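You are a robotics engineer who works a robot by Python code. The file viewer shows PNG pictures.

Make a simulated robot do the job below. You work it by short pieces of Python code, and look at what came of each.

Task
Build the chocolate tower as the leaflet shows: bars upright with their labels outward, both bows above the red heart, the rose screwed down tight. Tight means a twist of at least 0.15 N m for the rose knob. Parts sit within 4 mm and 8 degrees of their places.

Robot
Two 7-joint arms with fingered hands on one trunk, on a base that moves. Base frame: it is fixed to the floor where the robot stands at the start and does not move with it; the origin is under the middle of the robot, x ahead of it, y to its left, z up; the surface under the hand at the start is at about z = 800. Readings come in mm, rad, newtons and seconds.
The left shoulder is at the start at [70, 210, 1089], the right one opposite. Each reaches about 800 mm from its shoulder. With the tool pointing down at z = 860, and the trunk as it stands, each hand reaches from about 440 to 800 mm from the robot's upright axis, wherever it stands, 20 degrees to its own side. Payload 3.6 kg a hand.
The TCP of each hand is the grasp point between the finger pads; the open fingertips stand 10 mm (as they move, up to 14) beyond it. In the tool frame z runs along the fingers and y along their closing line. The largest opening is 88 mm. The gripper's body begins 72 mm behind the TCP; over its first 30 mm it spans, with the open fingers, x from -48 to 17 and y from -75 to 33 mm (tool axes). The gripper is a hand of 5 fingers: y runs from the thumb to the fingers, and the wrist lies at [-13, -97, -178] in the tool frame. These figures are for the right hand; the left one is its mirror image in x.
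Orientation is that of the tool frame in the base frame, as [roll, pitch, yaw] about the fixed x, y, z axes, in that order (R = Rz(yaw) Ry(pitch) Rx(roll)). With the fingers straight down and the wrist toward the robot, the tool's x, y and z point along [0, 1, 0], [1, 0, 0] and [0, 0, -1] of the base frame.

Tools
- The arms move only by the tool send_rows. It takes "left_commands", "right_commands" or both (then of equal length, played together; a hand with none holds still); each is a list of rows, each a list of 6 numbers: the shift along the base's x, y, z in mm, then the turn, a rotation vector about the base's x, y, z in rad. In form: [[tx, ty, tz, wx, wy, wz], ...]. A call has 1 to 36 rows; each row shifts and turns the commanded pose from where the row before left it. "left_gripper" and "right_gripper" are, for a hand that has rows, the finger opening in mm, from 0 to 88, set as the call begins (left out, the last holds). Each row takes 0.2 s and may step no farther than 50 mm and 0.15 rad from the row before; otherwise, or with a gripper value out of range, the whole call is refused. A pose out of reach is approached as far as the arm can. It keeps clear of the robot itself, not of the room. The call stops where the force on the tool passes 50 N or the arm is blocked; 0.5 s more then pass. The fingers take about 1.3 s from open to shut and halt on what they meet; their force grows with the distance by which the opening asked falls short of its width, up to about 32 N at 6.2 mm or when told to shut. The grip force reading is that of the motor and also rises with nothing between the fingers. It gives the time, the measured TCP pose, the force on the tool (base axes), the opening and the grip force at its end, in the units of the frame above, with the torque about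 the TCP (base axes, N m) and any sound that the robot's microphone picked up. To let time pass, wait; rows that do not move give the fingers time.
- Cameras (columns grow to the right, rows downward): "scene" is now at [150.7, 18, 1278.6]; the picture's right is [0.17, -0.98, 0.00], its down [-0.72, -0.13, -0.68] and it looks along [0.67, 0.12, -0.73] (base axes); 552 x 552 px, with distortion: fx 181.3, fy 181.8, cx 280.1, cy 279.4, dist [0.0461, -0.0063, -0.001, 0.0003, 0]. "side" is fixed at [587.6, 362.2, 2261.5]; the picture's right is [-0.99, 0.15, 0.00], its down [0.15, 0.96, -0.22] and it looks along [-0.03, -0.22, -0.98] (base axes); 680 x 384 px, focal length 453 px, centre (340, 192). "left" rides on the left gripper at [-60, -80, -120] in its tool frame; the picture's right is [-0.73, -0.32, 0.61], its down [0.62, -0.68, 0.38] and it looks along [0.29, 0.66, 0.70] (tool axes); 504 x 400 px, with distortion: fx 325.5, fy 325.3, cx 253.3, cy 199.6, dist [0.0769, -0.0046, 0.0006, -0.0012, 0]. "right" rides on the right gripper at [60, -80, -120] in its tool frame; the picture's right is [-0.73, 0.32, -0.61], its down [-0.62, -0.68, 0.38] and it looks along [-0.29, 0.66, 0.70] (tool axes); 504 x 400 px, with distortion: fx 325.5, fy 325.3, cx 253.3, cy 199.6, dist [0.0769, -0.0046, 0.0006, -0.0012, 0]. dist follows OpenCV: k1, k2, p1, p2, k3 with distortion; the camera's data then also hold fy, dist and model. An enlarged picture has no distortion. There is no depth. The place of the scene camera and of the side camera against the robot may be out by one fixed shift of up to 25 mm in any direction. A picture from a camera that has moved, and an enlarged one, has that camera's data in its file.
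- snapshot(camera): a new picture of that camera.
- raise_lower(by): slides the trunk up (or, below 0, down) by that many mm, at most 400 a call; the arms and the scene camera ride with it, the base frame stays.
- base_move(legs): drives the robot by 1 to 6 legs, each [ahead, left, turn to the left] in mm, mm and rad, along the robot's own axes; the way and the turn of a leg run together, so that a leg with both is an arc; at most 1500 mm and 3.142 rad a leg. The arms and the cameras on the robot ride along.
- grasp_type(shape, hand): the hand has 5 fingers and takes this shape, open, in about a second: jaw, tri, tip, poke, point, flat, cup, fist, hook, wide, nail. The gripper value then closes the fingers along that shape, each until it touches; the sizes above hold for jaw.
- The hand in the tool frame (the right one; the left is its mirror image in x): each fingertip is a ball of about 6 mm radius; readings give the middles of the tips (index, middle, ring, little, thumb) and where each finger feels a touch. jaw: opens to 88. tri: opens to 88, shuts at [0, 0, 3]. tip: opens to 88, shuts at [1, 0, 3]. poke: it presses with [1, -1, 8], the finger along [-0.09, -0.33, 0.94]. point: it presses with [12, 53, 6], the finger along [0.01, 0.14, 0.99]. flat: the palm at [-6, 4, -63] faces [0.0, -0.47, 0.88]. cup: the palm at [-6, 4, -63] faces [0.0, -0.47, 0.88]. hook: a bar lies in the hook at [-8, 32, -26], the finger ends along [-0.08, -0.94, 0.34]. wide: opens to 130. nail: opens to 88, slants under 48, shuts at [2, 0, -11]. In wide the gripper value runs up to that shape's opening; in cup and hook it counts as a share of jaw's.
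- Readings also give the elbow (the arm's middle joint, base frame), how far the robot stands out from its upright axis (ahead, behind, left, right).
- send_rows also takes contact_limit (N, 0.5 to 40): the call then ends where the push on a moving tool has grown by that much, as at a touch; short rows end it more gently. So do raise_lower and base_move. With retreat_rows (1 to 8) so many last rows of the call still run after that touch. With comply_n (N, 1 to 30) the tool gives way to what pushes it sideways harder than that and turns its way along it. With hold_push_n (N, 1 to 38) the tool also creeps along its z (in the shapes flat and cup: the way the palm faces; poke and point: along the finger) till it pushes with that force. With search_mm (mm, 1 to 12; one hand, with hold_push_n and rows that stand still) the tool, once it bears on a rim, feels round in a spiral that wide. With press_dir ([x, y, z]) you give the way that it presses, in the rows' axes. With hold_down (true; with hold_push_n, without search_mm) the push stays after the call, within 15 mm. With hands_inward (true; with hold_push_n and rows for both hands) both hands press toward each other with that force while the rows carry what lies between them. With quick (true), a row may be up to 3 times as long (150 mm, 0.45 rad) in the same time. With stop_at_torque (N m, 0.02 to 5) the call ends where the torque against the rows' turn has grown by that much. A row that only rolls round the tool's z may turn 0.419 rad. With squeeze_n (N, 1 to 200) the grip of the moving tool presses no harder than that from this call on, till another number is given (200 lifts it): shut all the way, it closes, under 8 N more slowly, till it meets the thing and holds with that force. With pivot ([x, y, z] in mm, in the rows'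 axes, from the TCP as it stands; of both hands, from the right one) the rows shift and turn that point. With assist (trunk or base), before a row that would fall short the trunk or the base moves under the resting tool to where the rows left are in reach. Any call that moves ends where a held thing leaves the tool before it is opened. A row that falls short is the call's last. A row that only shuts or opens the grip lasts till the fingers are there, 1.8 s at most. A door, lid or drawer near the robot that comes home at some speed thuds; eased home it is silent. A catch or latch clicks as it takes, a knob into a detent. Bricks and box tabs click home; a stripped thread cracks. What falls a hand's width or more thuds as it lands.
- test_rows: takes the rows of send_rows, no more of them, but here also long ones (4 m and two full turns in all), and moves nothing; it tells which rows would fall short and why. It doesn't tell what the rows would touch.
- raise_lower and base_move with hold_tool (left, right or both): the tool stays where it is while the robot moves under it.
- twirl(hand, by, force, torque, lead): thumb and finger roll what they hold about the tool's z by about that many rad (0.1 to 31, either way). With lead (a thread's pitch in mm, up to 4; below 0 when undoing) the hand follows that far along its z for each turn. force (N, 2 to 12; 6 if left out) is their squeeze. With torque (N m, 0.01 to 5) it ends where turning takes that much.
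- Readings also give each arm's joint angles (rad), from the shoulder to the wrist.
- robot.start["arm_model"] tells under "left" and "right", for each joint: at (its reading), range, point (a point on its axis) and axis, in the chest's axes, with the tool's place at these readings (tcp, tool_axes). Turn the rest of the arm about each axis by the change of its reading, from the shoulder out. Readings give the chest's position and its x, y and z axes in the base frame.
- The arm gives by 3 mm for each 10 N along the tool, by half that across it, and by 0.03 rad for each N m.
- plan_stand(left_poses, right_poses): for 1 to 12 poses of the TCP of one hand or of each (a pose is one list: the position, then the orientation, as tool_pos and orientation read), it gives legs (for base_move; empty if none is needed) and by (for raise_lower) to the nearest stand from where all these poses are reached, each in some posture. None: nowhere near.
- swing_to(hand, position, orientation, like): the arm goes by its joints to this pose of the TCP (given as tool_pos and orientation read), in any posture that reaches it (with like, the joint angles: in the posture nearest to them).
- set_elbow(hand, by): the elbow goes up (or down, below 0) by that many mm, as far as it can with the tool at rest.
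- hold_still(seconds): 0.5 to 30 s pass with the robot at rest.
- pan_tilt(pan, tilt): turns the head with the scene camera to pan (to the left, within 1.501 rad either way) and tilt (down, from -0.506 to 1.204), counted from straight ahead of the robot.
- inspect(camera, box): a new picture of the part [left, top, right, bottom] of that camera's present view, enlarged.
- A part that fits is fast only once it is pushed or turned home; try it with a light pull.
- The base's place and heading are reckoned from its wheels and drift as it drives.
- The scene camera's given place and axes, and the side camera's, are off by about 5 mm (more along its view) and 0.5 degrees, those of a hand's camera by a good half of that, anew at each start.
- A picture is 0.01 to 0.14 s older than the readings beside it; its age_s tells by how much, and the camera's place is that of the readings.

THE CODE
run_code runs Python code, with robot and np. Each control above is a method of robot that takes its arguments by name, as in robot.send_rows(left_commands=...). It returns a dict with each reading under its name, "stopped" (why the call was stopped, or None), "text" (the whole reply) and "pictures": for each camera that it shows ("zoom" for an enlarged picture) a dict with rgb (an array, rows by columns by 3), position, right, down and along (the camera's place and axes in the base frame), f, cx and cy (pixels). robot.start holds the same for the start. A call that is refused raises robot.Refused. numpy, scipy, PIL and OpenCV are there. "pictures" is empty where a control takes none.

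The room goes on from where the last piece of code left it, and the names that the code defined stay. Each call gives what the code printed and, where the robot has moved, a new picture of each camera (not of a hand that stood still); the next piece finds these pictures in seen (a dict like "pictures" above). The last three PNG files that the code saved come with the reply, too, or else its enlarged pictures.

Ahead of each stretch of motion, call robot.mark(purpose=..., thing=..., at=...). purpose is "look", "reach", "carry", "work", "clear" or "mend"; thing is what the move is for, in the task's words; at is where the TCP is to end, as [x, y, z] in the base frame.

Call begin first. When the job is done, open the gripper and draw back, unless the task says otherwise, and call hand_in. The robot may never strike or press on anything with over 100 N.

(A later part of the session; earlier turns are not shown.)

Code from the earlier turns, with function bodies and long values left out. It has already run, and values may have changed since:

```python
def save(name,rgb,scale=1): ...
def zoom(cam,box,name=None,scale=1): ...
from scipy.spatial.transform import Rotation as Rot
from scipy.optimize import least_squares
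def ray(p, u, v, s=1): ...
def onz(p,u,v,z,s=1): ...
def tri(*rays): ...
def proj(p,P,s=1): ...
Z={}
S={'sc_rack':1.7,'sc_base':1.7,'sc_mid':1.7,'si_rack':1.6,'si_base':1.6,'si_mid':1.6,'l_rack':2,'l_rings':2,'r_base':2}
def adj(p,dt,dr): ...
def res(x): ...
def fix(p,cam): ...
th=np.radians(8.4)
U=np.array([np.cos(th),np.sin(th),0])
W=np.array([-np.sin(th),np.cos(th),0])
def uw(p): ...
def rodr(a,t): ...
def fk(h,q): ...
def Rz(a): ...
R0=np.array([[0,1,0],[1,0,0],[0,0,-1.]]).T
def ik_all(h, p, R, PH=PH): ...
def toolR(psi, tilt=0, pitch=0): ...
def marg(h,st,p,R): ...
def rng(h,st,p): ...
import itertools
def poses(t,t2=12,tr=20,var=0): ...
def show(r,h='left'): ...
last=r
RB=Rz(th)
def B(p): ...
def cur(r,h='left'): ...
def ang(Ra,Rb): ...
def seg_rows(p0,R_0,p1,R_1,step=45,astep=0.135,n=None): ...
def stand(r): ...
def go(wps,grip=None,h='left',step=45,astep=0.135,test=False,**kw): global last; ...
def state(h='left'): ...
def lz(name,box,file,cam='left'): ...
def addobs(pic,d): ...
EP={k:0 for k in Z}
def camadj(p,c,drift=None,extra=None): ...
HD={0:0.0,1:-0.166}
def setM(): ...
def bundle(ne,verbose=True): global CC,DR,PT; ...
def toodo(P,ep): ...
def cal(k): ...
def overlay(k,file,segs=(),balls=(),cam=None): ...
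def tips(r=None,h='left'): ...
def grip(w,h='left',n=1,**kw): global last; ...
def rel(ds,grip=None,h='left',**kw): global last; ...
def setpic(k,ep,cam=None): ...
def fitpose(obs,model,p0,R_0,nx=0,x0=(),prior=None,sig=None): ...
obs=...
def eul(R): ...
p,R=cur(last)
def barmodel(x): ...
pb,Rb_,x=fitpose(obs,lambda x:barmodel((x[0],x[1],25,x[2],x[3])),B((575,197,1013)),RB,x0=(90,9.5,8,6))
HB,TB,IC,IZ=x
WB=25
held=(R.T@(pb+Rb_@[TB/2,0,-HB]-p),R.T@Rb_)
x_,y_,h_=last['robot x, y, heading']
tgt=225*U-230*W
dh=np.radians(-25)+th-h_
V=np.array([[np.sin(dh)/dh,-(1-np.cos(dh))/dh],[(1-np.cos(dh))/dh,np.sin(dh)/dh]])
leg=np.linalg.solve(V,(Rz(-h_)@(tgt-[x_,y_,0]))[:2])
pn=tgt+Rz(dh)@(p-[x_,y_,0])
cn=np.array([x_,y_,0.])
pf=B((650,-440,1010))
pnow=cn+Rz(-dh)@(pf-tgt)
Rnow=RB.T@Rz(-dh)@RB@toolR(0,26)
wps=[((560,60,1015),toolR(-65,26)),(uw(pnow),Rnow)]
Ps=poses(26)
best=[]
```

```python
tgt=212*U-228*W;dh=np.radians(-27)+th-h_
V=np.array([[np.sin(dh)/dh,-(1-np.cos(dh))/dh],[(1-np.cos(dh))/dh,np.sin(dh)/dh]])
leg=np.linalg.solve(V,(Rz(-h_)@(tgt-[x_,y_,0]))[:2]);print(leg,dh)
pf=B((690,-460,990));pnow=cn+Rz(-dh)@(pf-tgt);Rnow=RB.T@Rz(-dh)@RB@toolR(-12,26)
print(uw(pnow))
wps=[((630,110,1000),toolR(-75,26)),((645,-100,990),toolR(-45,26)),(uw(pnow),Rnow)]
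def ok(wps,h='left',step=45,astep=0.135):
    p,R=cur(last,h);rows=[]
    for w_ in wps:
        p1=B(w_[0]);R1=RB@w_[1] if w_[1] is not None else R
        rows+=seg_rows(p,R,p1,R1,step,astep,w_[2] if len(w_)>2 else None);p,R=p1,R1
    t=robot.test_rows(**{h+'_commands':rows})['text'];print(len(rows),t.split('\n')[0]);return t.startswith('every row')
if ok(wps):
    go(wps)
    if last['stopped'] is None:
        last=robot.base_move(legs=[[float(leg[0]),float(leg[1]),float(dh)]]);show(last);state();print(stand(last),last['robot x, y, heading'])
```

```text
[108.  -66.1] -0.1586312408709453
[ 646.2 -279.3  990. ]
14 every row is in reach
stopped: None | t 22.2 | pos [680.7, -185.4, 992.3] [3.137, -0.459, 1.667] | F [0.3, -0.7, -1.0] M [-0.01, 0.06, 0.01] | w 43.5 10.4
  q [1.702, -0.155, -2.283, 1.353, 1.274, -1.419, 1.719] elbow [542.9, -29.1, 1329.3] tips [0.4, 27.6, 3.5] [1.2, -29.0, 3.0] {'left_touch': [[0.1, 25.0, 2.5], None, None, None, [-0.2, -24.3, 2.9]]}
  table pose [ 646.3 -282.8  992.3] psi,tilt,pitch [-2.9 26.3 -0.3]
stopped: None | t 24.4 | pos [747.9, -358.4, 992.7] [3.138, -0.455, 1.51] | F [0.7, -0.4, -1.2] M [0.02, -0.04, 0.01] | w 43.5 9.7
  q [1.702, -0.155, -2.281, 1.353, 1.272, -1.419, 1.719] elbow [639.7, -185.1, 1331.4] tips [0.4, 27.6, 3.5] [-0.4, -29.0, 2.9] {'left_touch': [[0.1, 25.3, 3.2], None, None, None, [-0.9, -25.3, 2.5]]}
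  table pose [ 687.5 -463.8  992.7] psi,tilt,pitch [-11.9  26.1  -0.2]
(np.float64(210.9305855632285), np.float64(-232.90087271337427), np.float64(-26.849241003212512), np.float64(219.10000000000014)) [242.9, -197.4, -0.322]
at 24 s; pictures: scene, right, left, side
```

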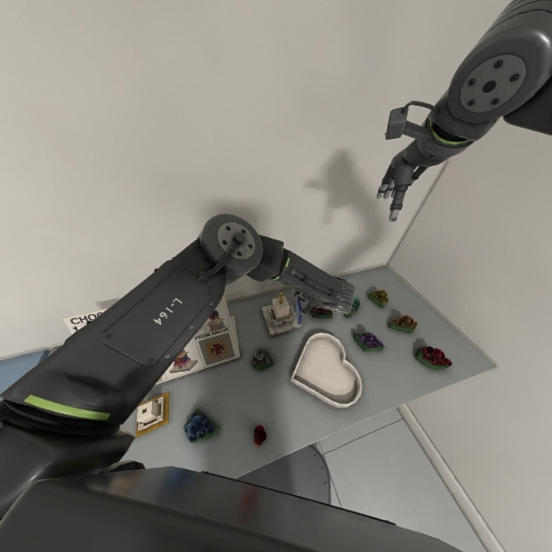

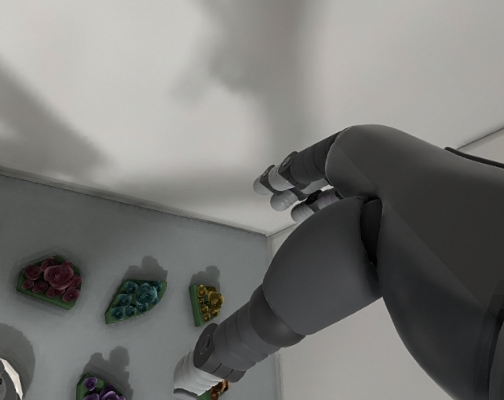

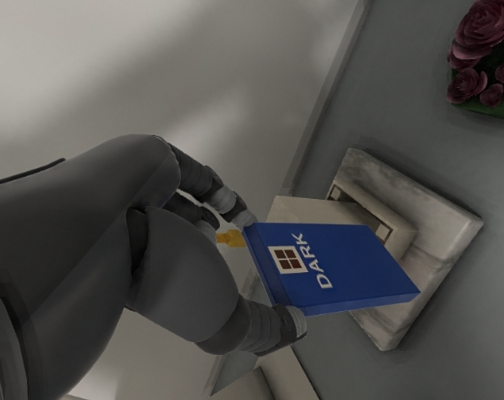

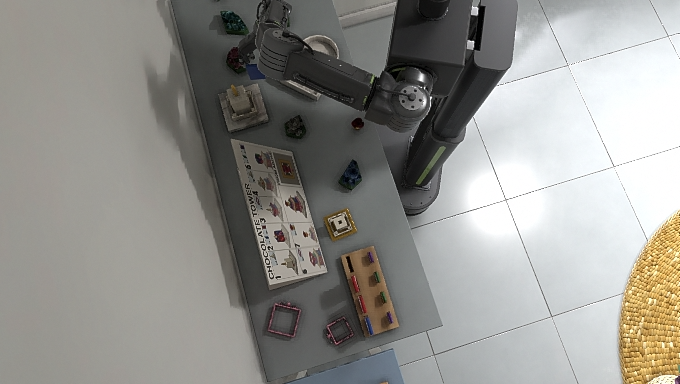

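```python
lz('l_tw2',[255,135,495,360],'a.png')
Z['sc_tw2']=zoom('scene',[255,283,315,343],'b.png',1.7);S['sc_tw2']=1.7
lz('l_h2',[225,195,430,345],'c.png')
HD[2]=-0.322;EP.update(l_tw2=2,sc_tw2=2,l_h2=2);setM()
```

```text
at 24 s; pictures: a.png, b.png, c.png
```

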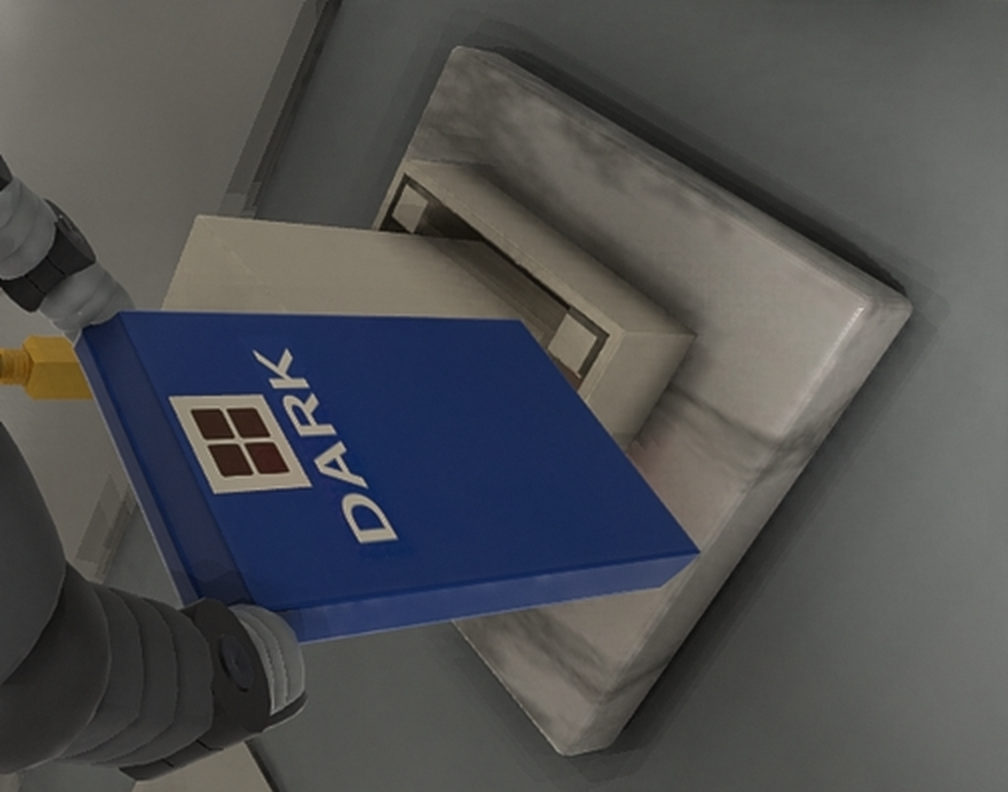

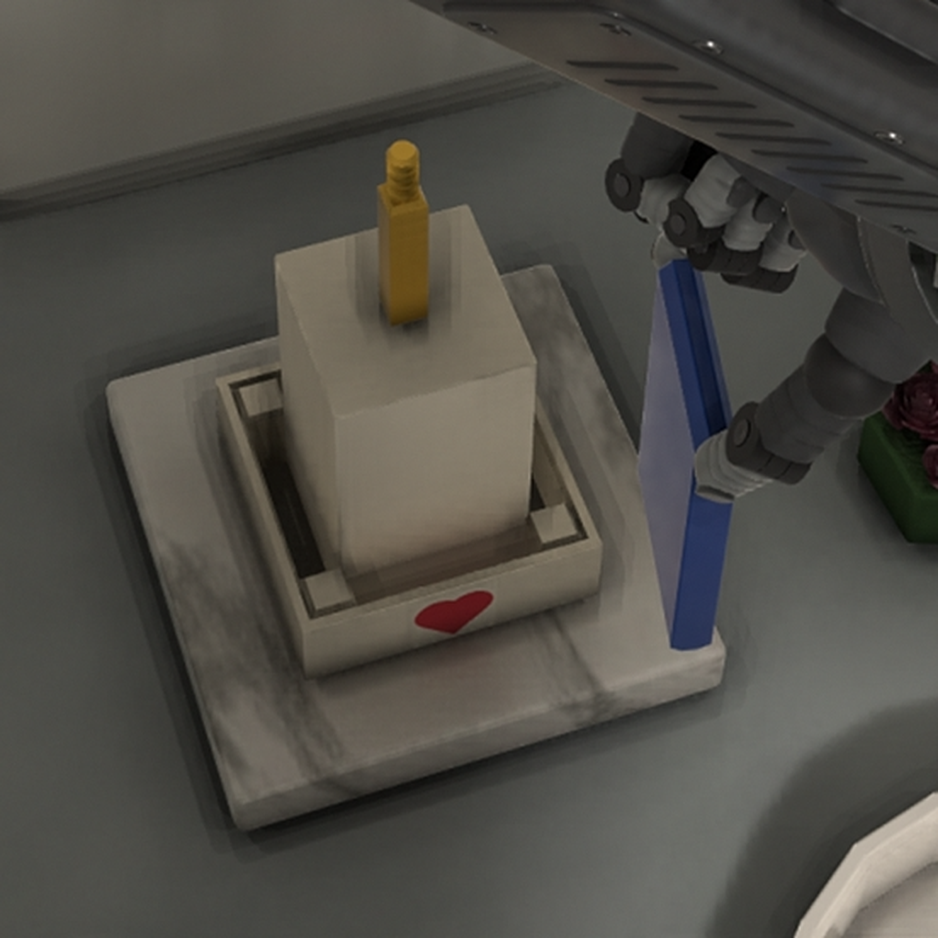

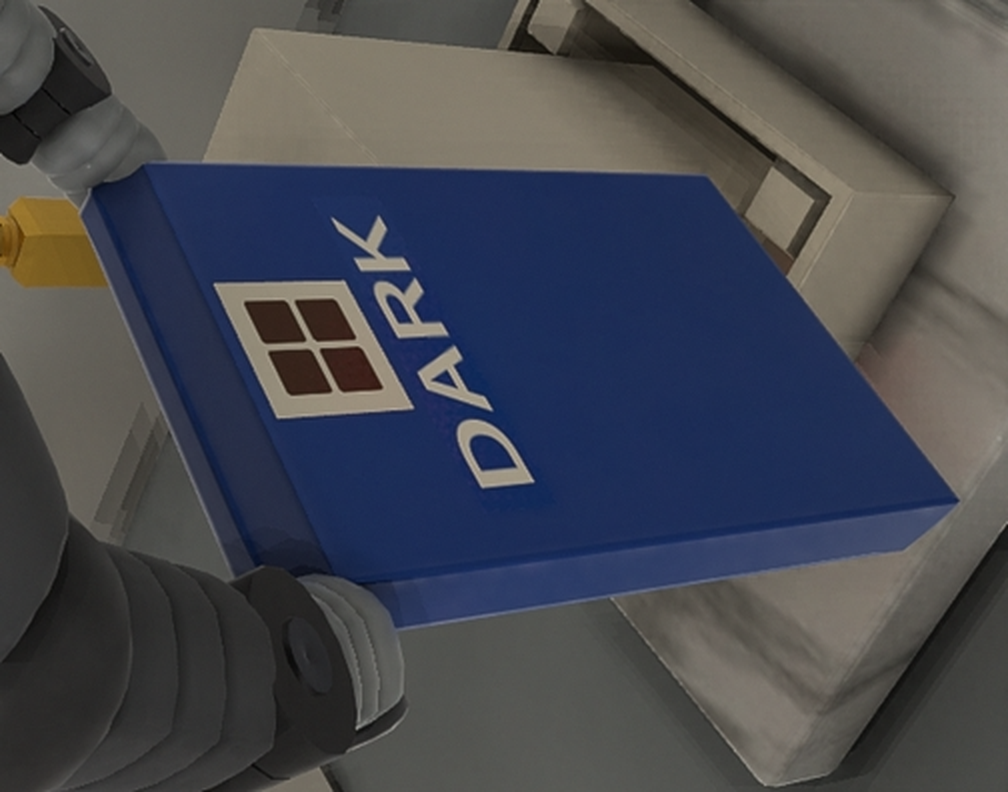

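```python
def towermodel(d=None):
    t,c,ht,hc,hr=TD if d is None else d
    m={}
    for n,(a_,b_) in dict(FL=(-1,1),FR=(-1,-1),BL=(1,1),BR=(1,-1)).items():
        m['tray_'+n]=(a_*t,b_*t,ht);m['trayb_'+n]=(a_*t,b_*t,0);m['core_'+n]=(a_*c,b_*c,hc)
    m['rodtip']=(0,0,hr);return m
TD=np.array([41.7,26.15,25.5,95.7,159.9])
def joint(tobs,bobs,tw0,b0,bmodel,tmodel=towermodel,tsig=(5,5,3,10),bsig=(5,5,5,60,60,60),scsig=3):
    """tower pose (x,y,z,yaw mrad) and held part pose, odometry frame; the scene camera gets a free shift"""
    def un(v):
        pt=tw0[0]+v[:3];Rt=Rz(v[3]/1000)@tw0[1]
        pb=b0[0]+v[4:7];Rb=Rot.from_rotvec(v[7:10]/1000).as_matrix()@b0[1];return pt,Rt,pb,Rb
    def res(v,rep=False):
        pt,Rt,pb,Rb=un(v);out=[]
        for obs,p,R,m in((tobs,pt,Rt,tmodel()),(bobs,pb,Rb,bmodel(()))):
            for k,o in obs.items():
                q=cal(k)
                if k[:2]=='sc': q['position']=q['position']+v[10:13]
                P=np.array([p+R@np.array(m[n],float) for n in o]);d=np.linalg.norm(P-q['position'],axis=1)[:,None]
                e=(proj(q,P,S[k])-np.array(list(o.values()),float))/S[k]
                if rep: print(' ',k,{n:np.round(e_*d_[0]/q['f'],1).tolist() for n,e_,d_ in zip(o,e,d)})
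                out.append((e/np.hypot(1.0,0.15*q['f']/d)).ravel())
        out+=[v[:4]/np.array(tsig),v[4:10]/np.array(bsig),v[10:13]/scsig]
        return np.concatenate(out)
    s=least_squares(res,np.zeros(13),loss='soft_l1',f_scale=2);res(s.x,True);pt,Rt,pb,Rb=un(s.x)
    print('tower',uw(pt),eul(Rt),'| part',uw(pb),eul(Rb),'| scene shift',s.x[10:13]);return (pt,Rt),(pb,Rb)
tobs={'l_tw2':dict(core_BR=(198,215),tray_FR=(622,333),trayb_FR=(694,337),tray_BR=(407,161)),
      'l_h2':dict(core_BR=(254,28),tray_FR=(849,192),trayb_FR=(952,197)),
      'sc_tw2':dict(core_FL=(335,415),core_FR=(534,362),core_BL=(276,256),core_BR=(469,206),tray_FL=(302,622),tray_FR=(599,540),tray_BL=(217,381),trayb_FL=(307,676),trayb_FR=(597,594),rodtip=(403,153))}
bobs={'l_h2':dict(icTL=(276,418),icTR=(214,283),icBL=(414,409),icBR=(345,281),chR=(146,165),bkR=(81,210),botL=(959,501),botR=(707,177),botLb=(904,550)),
      'sc_tw2':dict(botL=(712,642),botLb=(671,648))}
p,R=cur(last);Rb0=R@held[1];pb0=p+R@held[0]-Rb0@[TB/2,0,-HB]
TW,(pb,Rb_)=joint(tobs,bobs,(B((772,-416.5,824.6)),RB@Rz(0.008)),(pb0,Rb0),barmodel,tsig=(8,8,3,20))
held=(R.T@(pb+Rb_@[TB/2,0,-HB]-p),R.T@Rb_);print('foot in tool',held[0],'top in tool',R.T@(pb+Rb_@[TB/2,0,0]-p))
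def pocket(side,off,z):
    """pose (table axes) of the tool that puts the held part's foot at the pocket, z over the slab"""
    a_=dict(front=0,right=90,back=180,left=-90)[side];Rp=TW[1]@Rz(np.radians(a_))
    foot=TW[0]+Rp@[-off,0,z];Rt=Rp@held[1].T
    return uw(foot-Rt@held[0]),RB.T@Rt
for z_ in (45,0):
    pp,RR=pocket('right',32,z_);print(pp,np.round(Rot.from_matrix(RR@R0.T).as_euler('ZXY',degrees=True),1),marg('left',stand(last),pp,RR))
ok([pocket('right',38,60),pocket('right',32,40),pocket('right',32,0)])
```

```text
l_tw2 {'core_BR': [0.3, 0.4], 'tray_FR': [0.1, -0.2], 'trayb_FR': [0.0, -0.5], 'tray_BR': [-1.0, -0.4]}
  l_h2 {'core_BR': [0.3, 0.5], 'tray_FR': [0.1, 0.2], 'trayb_FR': [-0.3, 0.0]}
  sc_tw2 {'core_FL': [0.5, 0.0], 'core_FR': [-0.1, -0.1], 'core_BL': [0.6, -0.2], 'core_BR': [-0.5, 0.1], 'tray_FL': [0.2, 1.6], 'tray_FR': [0.1, 0.7], 'tray_BL': [0.4, -1.0], 'trayb_FL': [-0.4, 0.0], 'trayb_FR': [-0.6, -0.6], 'rodtip': [0.1, -0.6]}
  l_h2 {'icTL': [0.1, -0.0], 'icTR': [-0.1, -0.0], 'icBL': [0.0, -0.1], 'icBR': [0.0, -0.1], 'chR': [-0.5, -0.3], 'bkR': [0.2, 0.5], 'botL': [0.0, 0.1], 'botR': [-0.0, -0.2], 'botLb': [0.1, 0.0]}
  sc_tw2 {'botL': [-0.4, 0.5], 'botLb': [0.1, -0.1]}
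tower [ 769.8 -418.3  823.7] [0.41, 0.0, 0.0] | part [ 687.2 -466.2  994. ] [78.31, 0.42, -0.79] | scene shift [-0.6  0.9  0.9]
foot in tool [-37.6   1.2  80.6] top in tool [ 2.6  0.2 -0.1]
[ 769.8 -452.6  957.6] [-0.2 26.5  0.7] 0.10936451481961829
[ 769.8 -452.6  912.6] [-0.2 26.5  0.7] 0.07093017817704549
4 every row is in reach
at 24 s; pictures: scene, side
```

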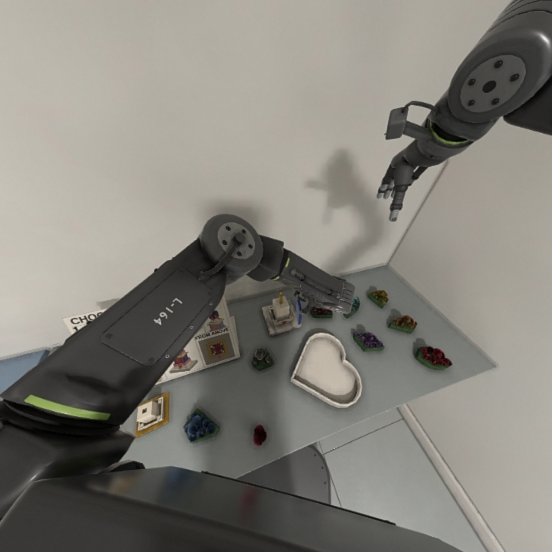

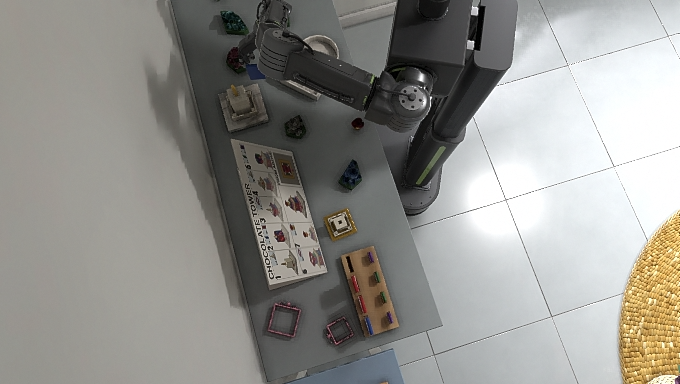

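```python
go([pocket('right',40,62)+(5,),pocket('right',33,34)+(3,)])
lz('l_h3',[225,195,430,345],'a.png')
lz('l_tw3',[330,170,480,350],'b.png')
Z['sc_tw3']=zoom('scene',[255,283,315,343],'c.png',1.7);S['sc_tw3']=1.7
EP.update(l_tw3=2,sc_tw3=2,l_h3=2);setM()
```

```text
stopped: None | t 27.4 | pos [828.0, -335.1, 945.3] [-3.134, -0.466, 1.711] | F [-0.5, 0.5, -0.4] M [-0.01, -0.03, 0.02] | w 43.5 10.0
  q [1.424, -0.157, -2.203, 0.806, 1.189, -1.414, 1.485] elbow [633.3, -180.3, 1253.2] tips [0.4, 27.6, 3.5] [-0.4, -29.0, 2.9] {'left_touch': [[0.8, 24.7, 2.9], None, None, None, [0.2, -24.7, 3.3]]}
  table pose [ 770.2 -452.5  945.3] psi,tilt,pitch [-0.4 26.7  0.4]
at 27 s; pictures: scene, left, side, a.png, b.png, c.png
```

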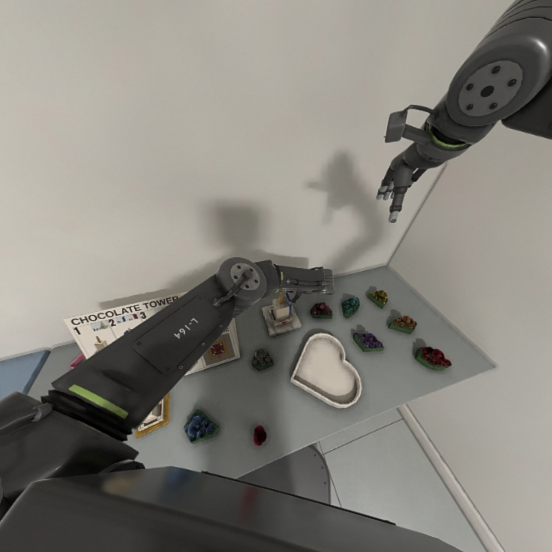

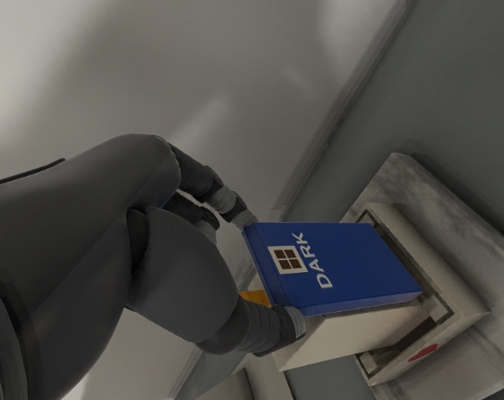

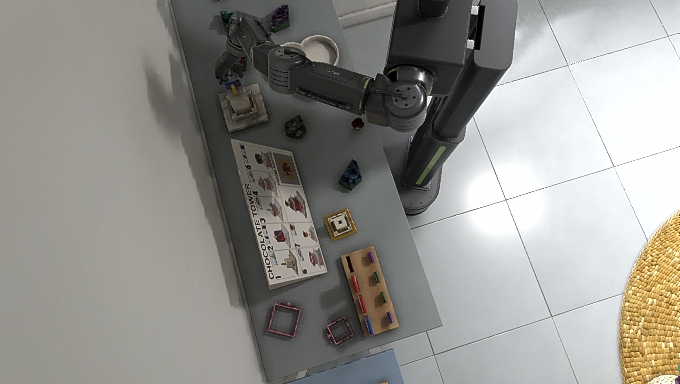

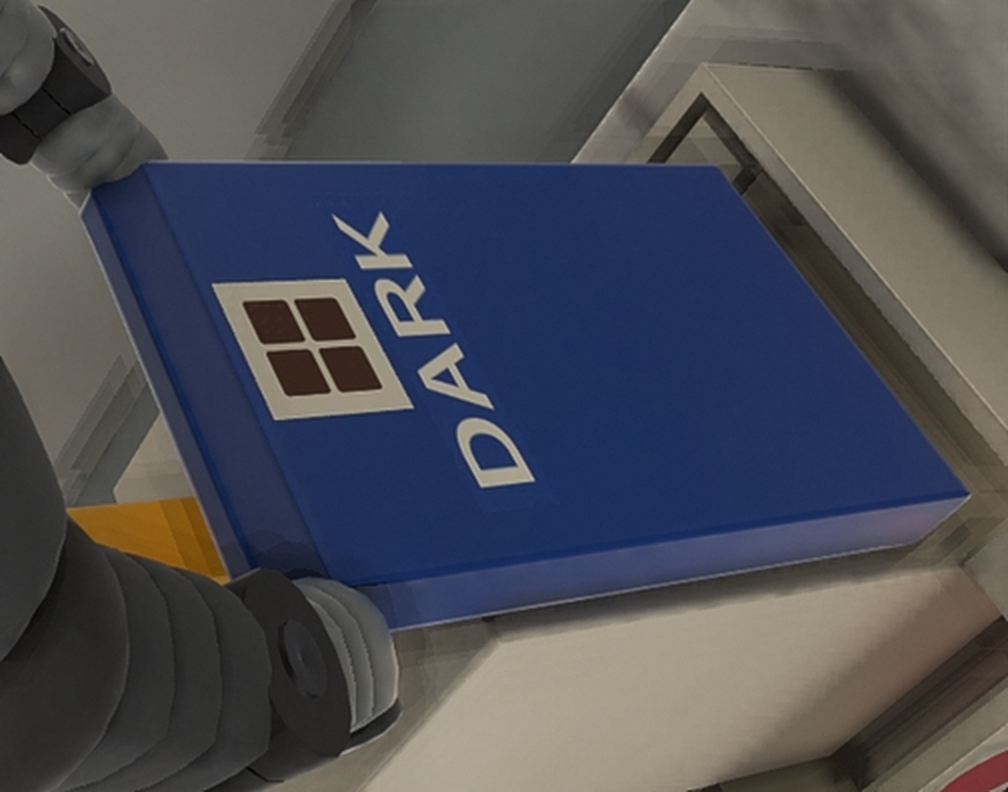

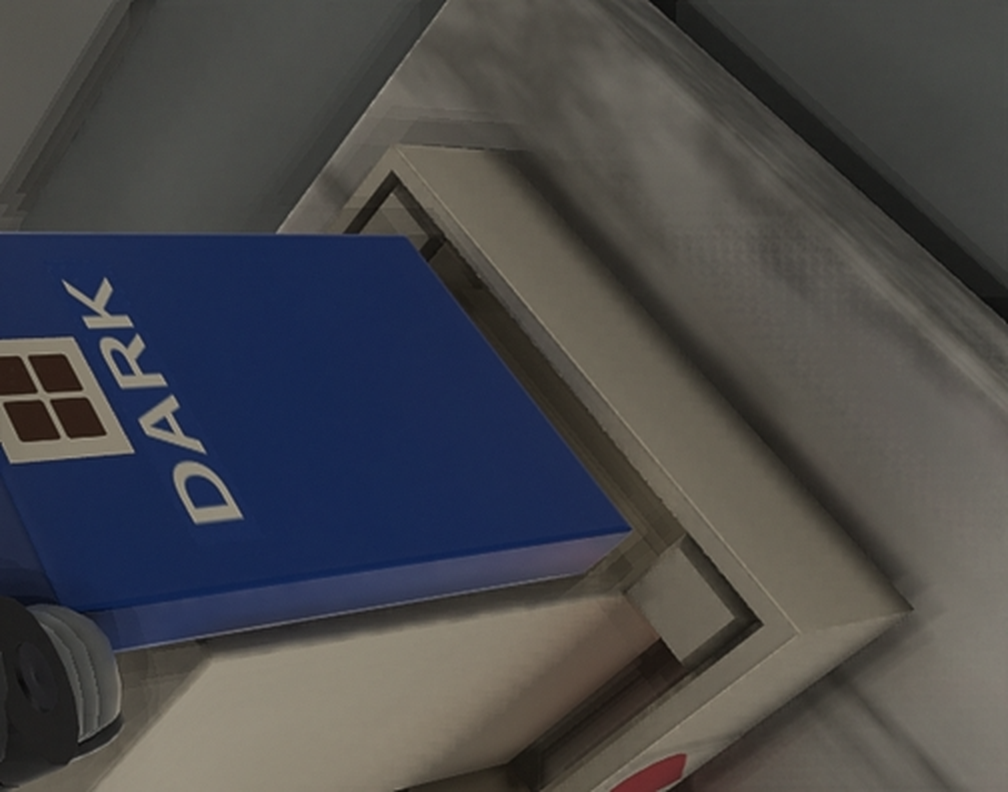

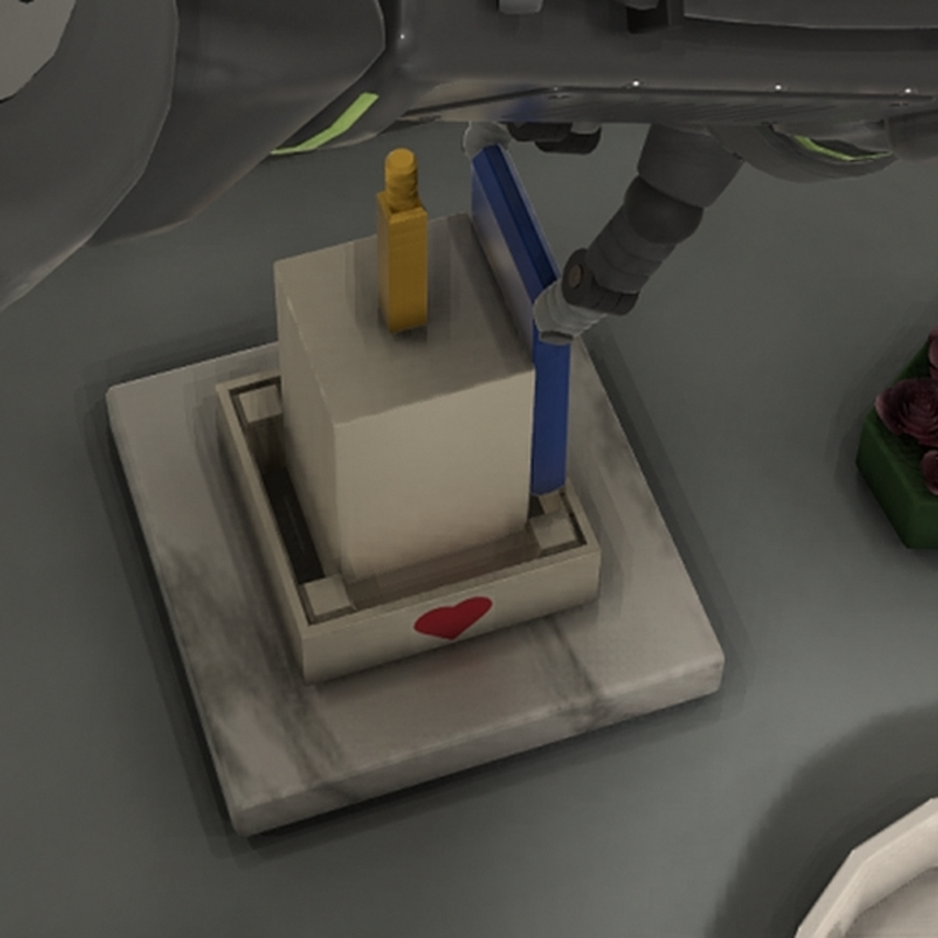

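```python
tobs={'l_tw3':dict(tray_FR=(798,633),trayb_FR=(913,608),tray_BR=(397,145),trayb_BR=(521,152)),
      'l_h3':dict(tray_BR=(705,64)),
      'sc_tw3':dict(core_FL=(335,424),core_FR=(533,370),core_BL=(275,264),core_BR=(468,213),tray_FL=(302,629),tray_FR=(599,546),tray_BL=(217,387),trayb_FL=(307,683),trayb_FR=(597,600),rodtip=(401,161))}
bobs={'l_h3':dict(icTL=(275,420),icTR=(212,284),icBL=(414,408),icBR=(345,279),chR=(146,164),bkR=(80,211),botL=(970,495),botR=(718,167),botLb=(914,543)),
      'sc_tw3':dict(botL=(566,487),botLb=(532,494))}
def measure(tobs,bobs,bmodel=barmodel,foot=None,**kw):
    global TW,held
    foot=np.array(foot if foot is not None else [TB/2,0,-HB])
    p,R=cur(last);Rb0=R@held[1];pb0=p+R@held[0]-Rb0@foot
    TW,(pb,Rb_)=joint(tobs,bobs,TW,(pb0,Rb0),bmodel,**kw)
    held=(R.T@(pb+Rb_@foot-p),R.T@Rb_)
    print('foot in tool',held[0],'foot in tower',TW[1].T@(pb+Rb_@foot-TW[0]),'top in tower',TW[1].T@(pb+Rb_@(foot*[1,1,0])-TW[0]))
measure(tobs,bobs)
for z_ in (30,0):
    pp,RR=pocket('right',31.8,z_);print(pp,np.round(Rot.from_matrix(RR@R0.T).as_euler('ZXY',degrees=True),1))
```

```text
l_tw3 {'tray_FR': [0.1, -0.2], 'trayb_FR': [-0.2, -0.0], 'tray_BR': [0.1, 0.1], 'trayb_BR': [-2.7, 0.2]}
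  l_h3 {'tray_BR': [0.3, 0.1]}
  sc_tw3 {'core_FL': [0.3, -0.1], 'core_FR': [0.0, -0.1], 'core_BL': [0.8, -0.2], 'core_BR': [-0.3, 0.3], 'tray_FL': [0.1, 1.8], 'tray_FR': [-0.0, 1.2], 'tray_BL': [0.4, -0.7], 'trayb_FL': [-0.5, 0.1], 'trayb_FR': [-0.7, -0.3], 'rodtip': [0.4, -0.4]}
  l_h3 {'icTL': [-0.0, -0.0], 'icTR': [0.0, -0.1], 'icBL': [0.0, 0.0], 'icBR': [0.1, -0.0], 'chR': [-0.6, -0.3], 'bkR': [0.3, 0.3], 'botL': [0.1, 0.2], 'botR': [-0.1, -0.2], 'botLb': [0.3, 0.1]}
  sc_tw3 {'botL': [-0.5, -0.6], 'botLb': [-0.3, 0.1]}
tower [ 768.8 -419.3  823. ] [0.36, 0.0, 0.0] | part [ 769.7 -455.4  947.2] [89.76, 1.21, 0.13] | scene shift [-0.6  0.3 -0.4]
foot in tool [-39.8  -0.   79. ] foot in tower [  0.5 -33.2  33.9] top in tower [  0.8 -31.3 124.1]
[ 769.4 -452.9  941.4] [ 0.3 27.9  0.3]
[ 769.4 -452.9  911.4] [ 0.3 27.9  0.3]
at 27 s; pictures: none, as the robot has not moved
```

```python
go([pocket('right',31.8,29)+(1,),pocket('right',31.8,19)+(2,),pocket('right',31.8,4)+(3,),pocket('right',31.8,-2)+(3,)],contact_limit=3)
p,R=cur(last);print('foot in tower',TW[1].T@(p+R@held[0]-TW[0]))
lz('l_h4',[225,150,470,370],'a.png')
Z['sc_tw4']=zoom('scene',[255,283,315,343],'c.png',1.7);S['sc_tw4']=1.7
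```

```text
stopped: stopped in row 9 (left hand): the force on the tool changed by as much as was asked; the commanded pose now lies on the row's line, as far along as the tool got | t 29.7 | pos [827.9, -336.6, 913.6] [-3.133, -0.486, 1.726] | F [0.1, -0.2, 1.3] M [0.0, -0.04, 0.03] | w 43.4 10.3
  q [1.288, -0.213, -2.103, 0.604, 1.056, -1.421, 1.403] elbow [612.5, -195.2, 1213.6] tips [0.4, 27.6, 3.5] [1.0, -29.0, 2.7] {'left_touch': [[-0.2, 24.5, 3.6], None, None, None, [1.2, -25.4, 3.1]]}
  table pose [ 769.8 -453.9  913.6] psi,tilt,pitch [ 0.5 27.8  0.5]
foot in tower [  0.1 -32.9   2.2]
at 30 s; pictures: scene, left, side, a.png, c.png
```

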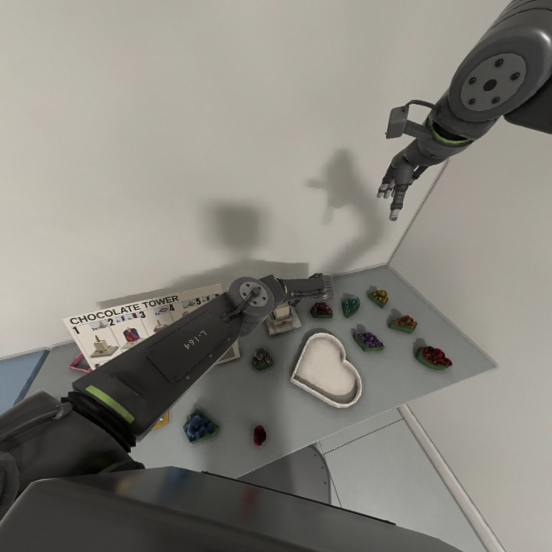

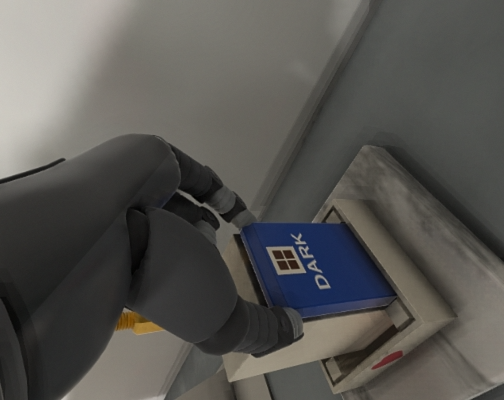

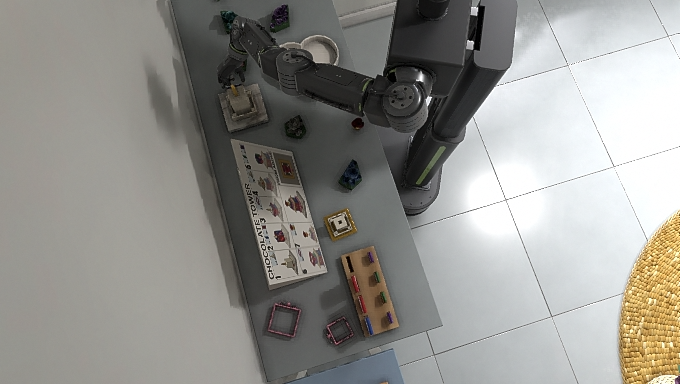

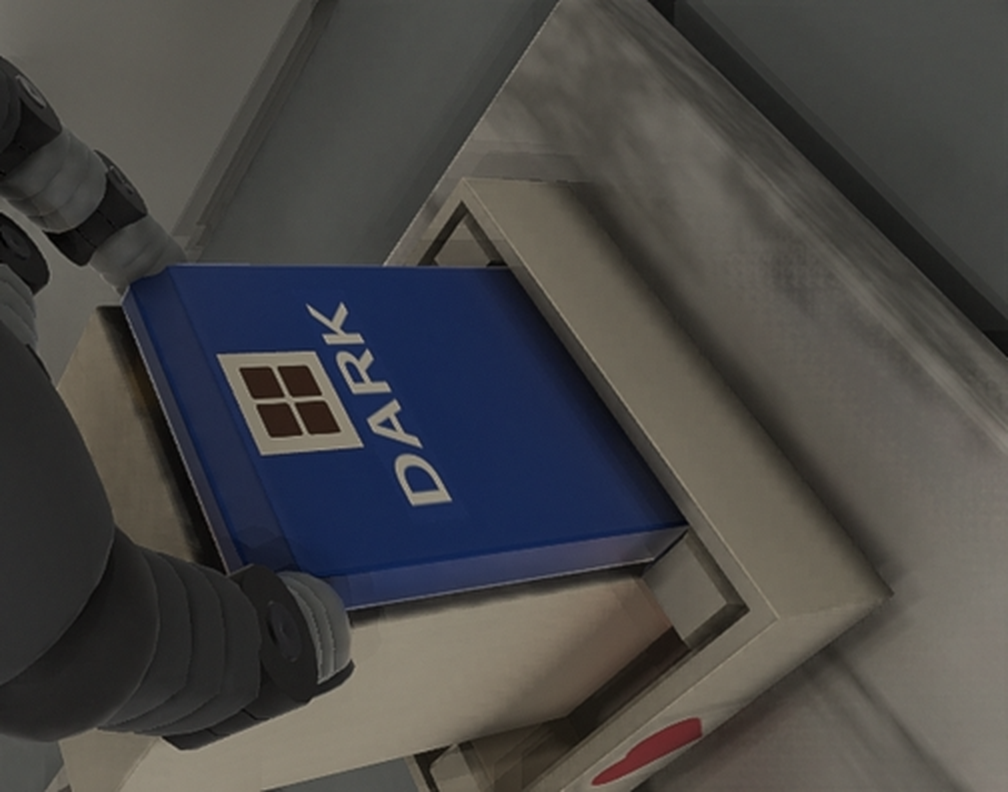

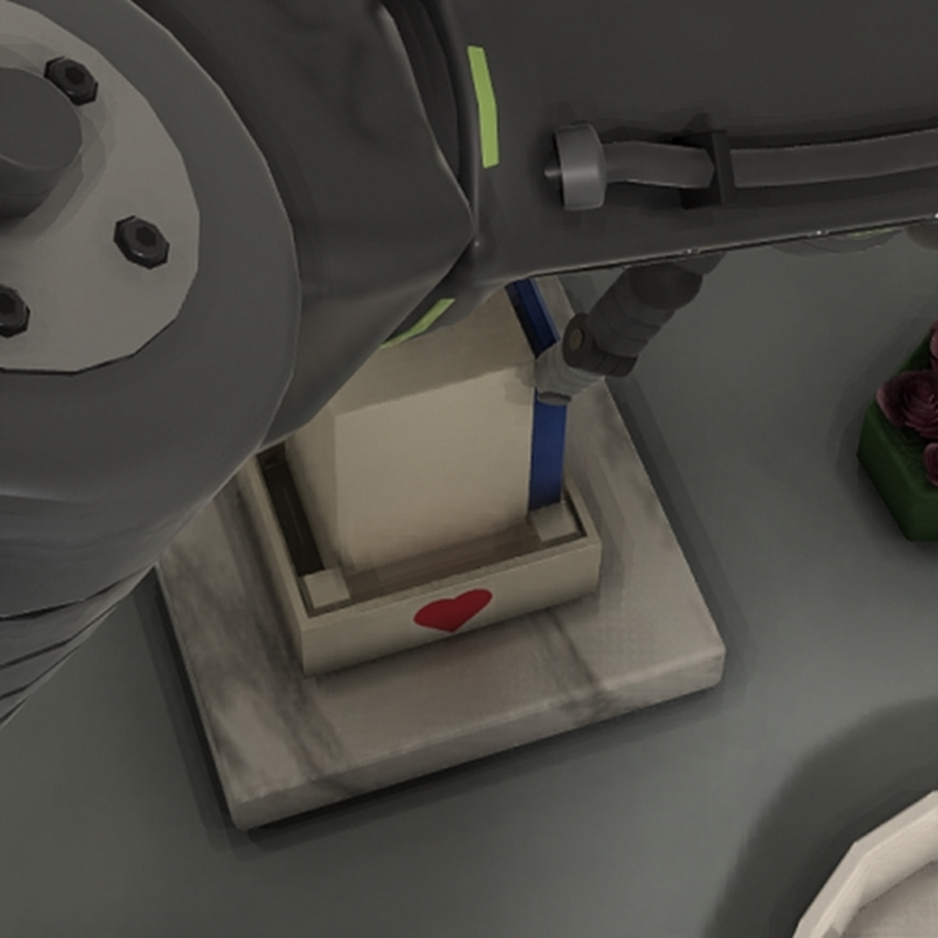

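```python
robot.mark(purpose='clear',thing='blue bar (right side)',at=B((770,-456,945)).tolist())
grip(53)
wps=[((770,-456,945),toolR(0,27),2),((700,-450,990),toolR(-20,24)),((650,-150,990),toolR(-60,20)),((630,110,985),toolR(-82,26)),((580,258,950),toolR(-90,26)),((578,259,928),toolR(-90,26),2)]
if ok(wps):
    robot.mark(purpose='reach',thing='red bar (front)',at=B((578,259,896)).tolist())
    go(wps,grip=50)
    lz('l_b3',[215,185,460,385],'a.png');EP['l_b3']=2;setM()
```

```text
stopped: None | t 31.1 | pos [827.7, -336.4, 913.2] [-3.133, -0.486, 1.726] | F [0.5, 0.4, -0.7] M [0.05, 0.01, 0.01] | w 54.8 0.2
  q [1.286, -0.213, -2.105, 0.606, 1.056, -1.419, 1.405] elbow [612.5, -195.2, 1213.6] tips [-0.2, 33.0, 2.8] [0.9, -33.2, 2.5] {}
  table pose [ 769.7 -453.7  913.2] psi,tilt,pitch [ 0.5 27.8  0.5]
24 left hand would fall short: row 12 (row 12: joint 3, 4 at its end (1 is at the shoulder); short by 11.0 mm and 0.017 rad; another posture of the arm reaches the last pose; with assist the robot looks for a place from which the rows are in reach)
at 31 s; pictures: scene, left, side
```

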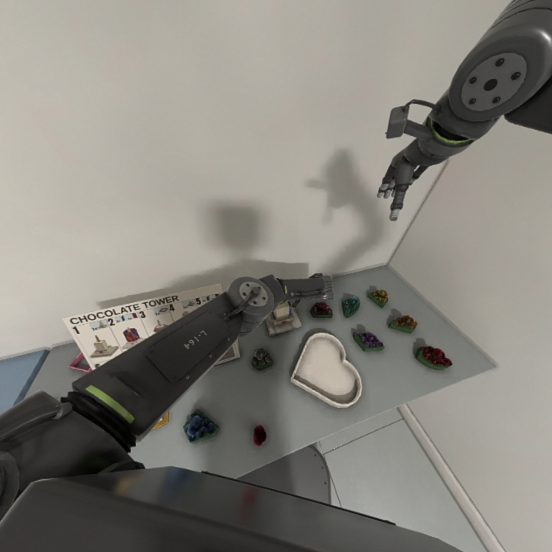

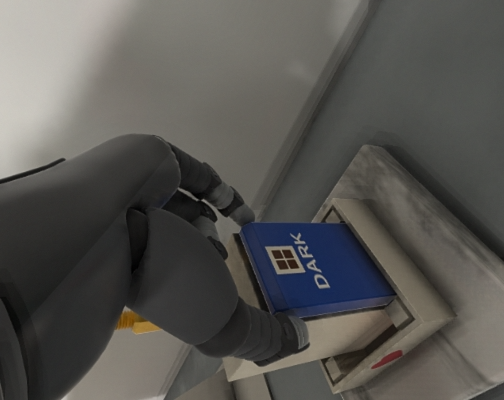

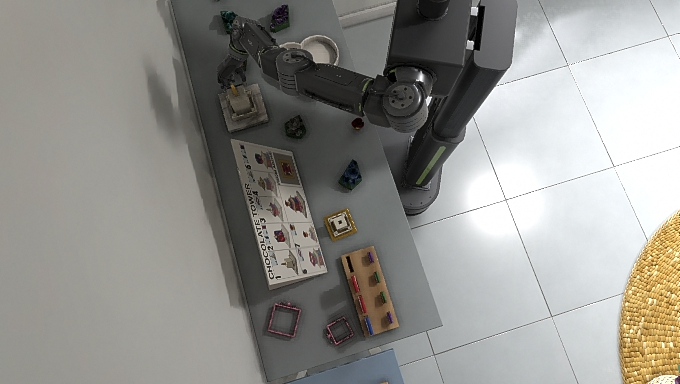

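```python
wps=[((770,-456,945),toolR(0,27),2),((705,-445,985),toolR(-20,22)),((680,-200,975),toolR(-55,10)),((665,0,975),toolR(-70,12)),((630,130,975),toolR(-84,22)),((580,258,950),toolR(-90,26)),((578,259,928),toolR(-90,26),2)]
if ok(wps):
    robot.mark(purpose='reach',thing='red bar (front)',at=B((578,259,896)).tolist())
    go(wps,grip=52)
    lz('l_b3',[215,185,460,385],'a.png');EP['l_b3']=2;setM()
```

```text
25 every row is in reach
stopped: None | t 37.5 | pos [534.2, 340.9, 930.0] [-3.139, -0.454, 0.143] | F [-0.4, 0.0, -0.4] M [-0.02, 0.01, 0.0] | w 52.7 0.0
  q [1.841, 2.403, -2.21, 1.37, 2.29, -1.194, -2.562] elbow [260.0, 255.4, 1235.4] tips [-0.4, 30.7, 3.2] [0.3, -33.4, 3.4] {}
  table pose [578.3 259.2 930. ] psi,tilt,pitch [-90.2  26.    0.1]
at 37 s; pictures: scene, left, side, a.png
```

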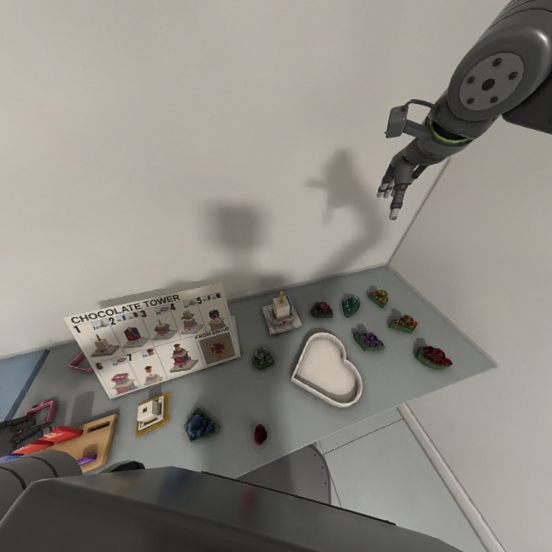

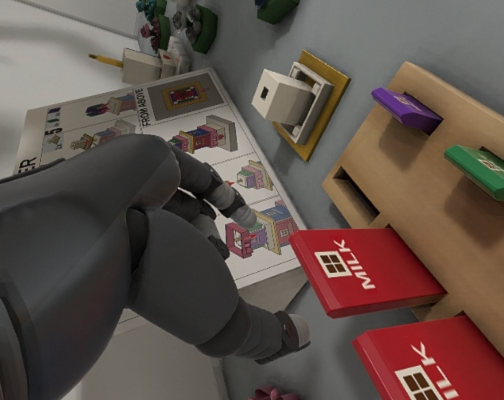

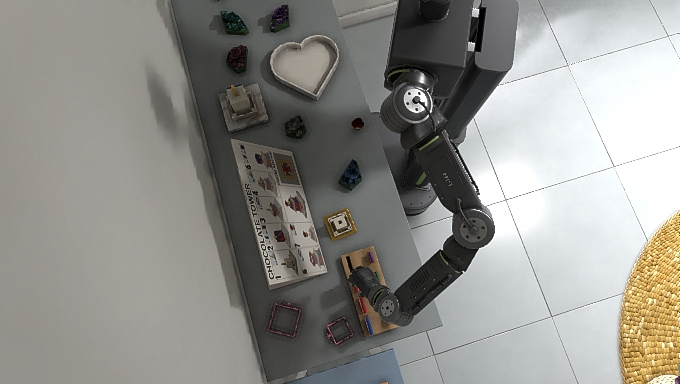

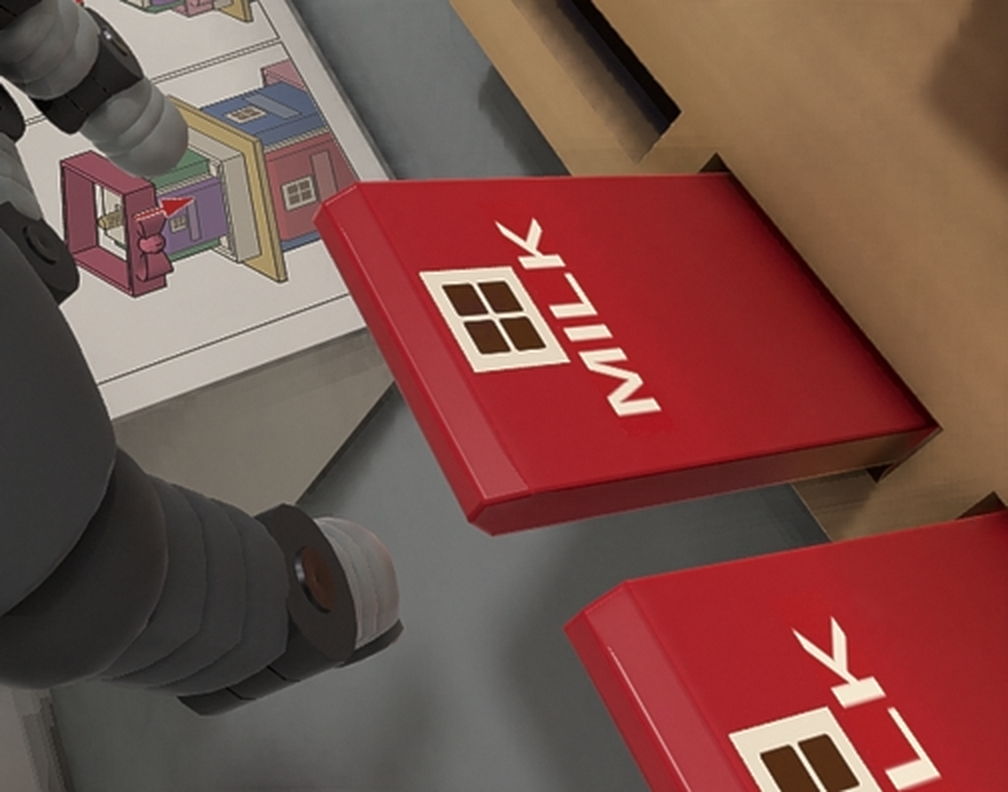

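```python
obs={'l_b3':dict(icTL=(475,372),icTR=(419,272),icBL=(570,363),icBR=(511,267),chL=(533,492),chR=(357,183),bkL=(468,519),bkR=(314,219),rgL=(488,498))}
pb,Rb_,_=fitpose(obs,barmodel,B((575,259,901.6)),RB,sig=(10,10,0.5,10,10,30))
print('top centre',uw(pb+Rb_@[TB/2,0,0]),eul(Rb_))
q=cal('l_b3')
print('slot',uw(onz(q,943,429,824.1,2)),uw(onz(q,717,153,824.1,2)),'B4 slot L',uw(onz(q,681,112,824.1,2)),'B2 chR',uw(onz(q,627,581,897,2)))
print([uw(t) for t in tips()])
Z['sc_tw5']=zoom('scene',[255,283,315,343],'c.png',1.7);S['sc_tw5']=1.7
```

```text
fit rms 0.72 max 1.48 x []
top centre [585.  259.  901.4] [0.38, 0.52, 0.23]
slot [573.1 286.  824.1] [573.  232.2 824.1] B4 slot L [573.3 222.1 824.1] B2 chR [574.8 298.2 897. ]
[array([579.2, 228.5, 926.9]), array([567.4, 261.7, 968.5]), array([577.1, 265.3, 980.3]), array([583.6, 266.6, 989.7]), array([580.1, 292.6, 927.2])]
at 37 s; pictures: c.png
```

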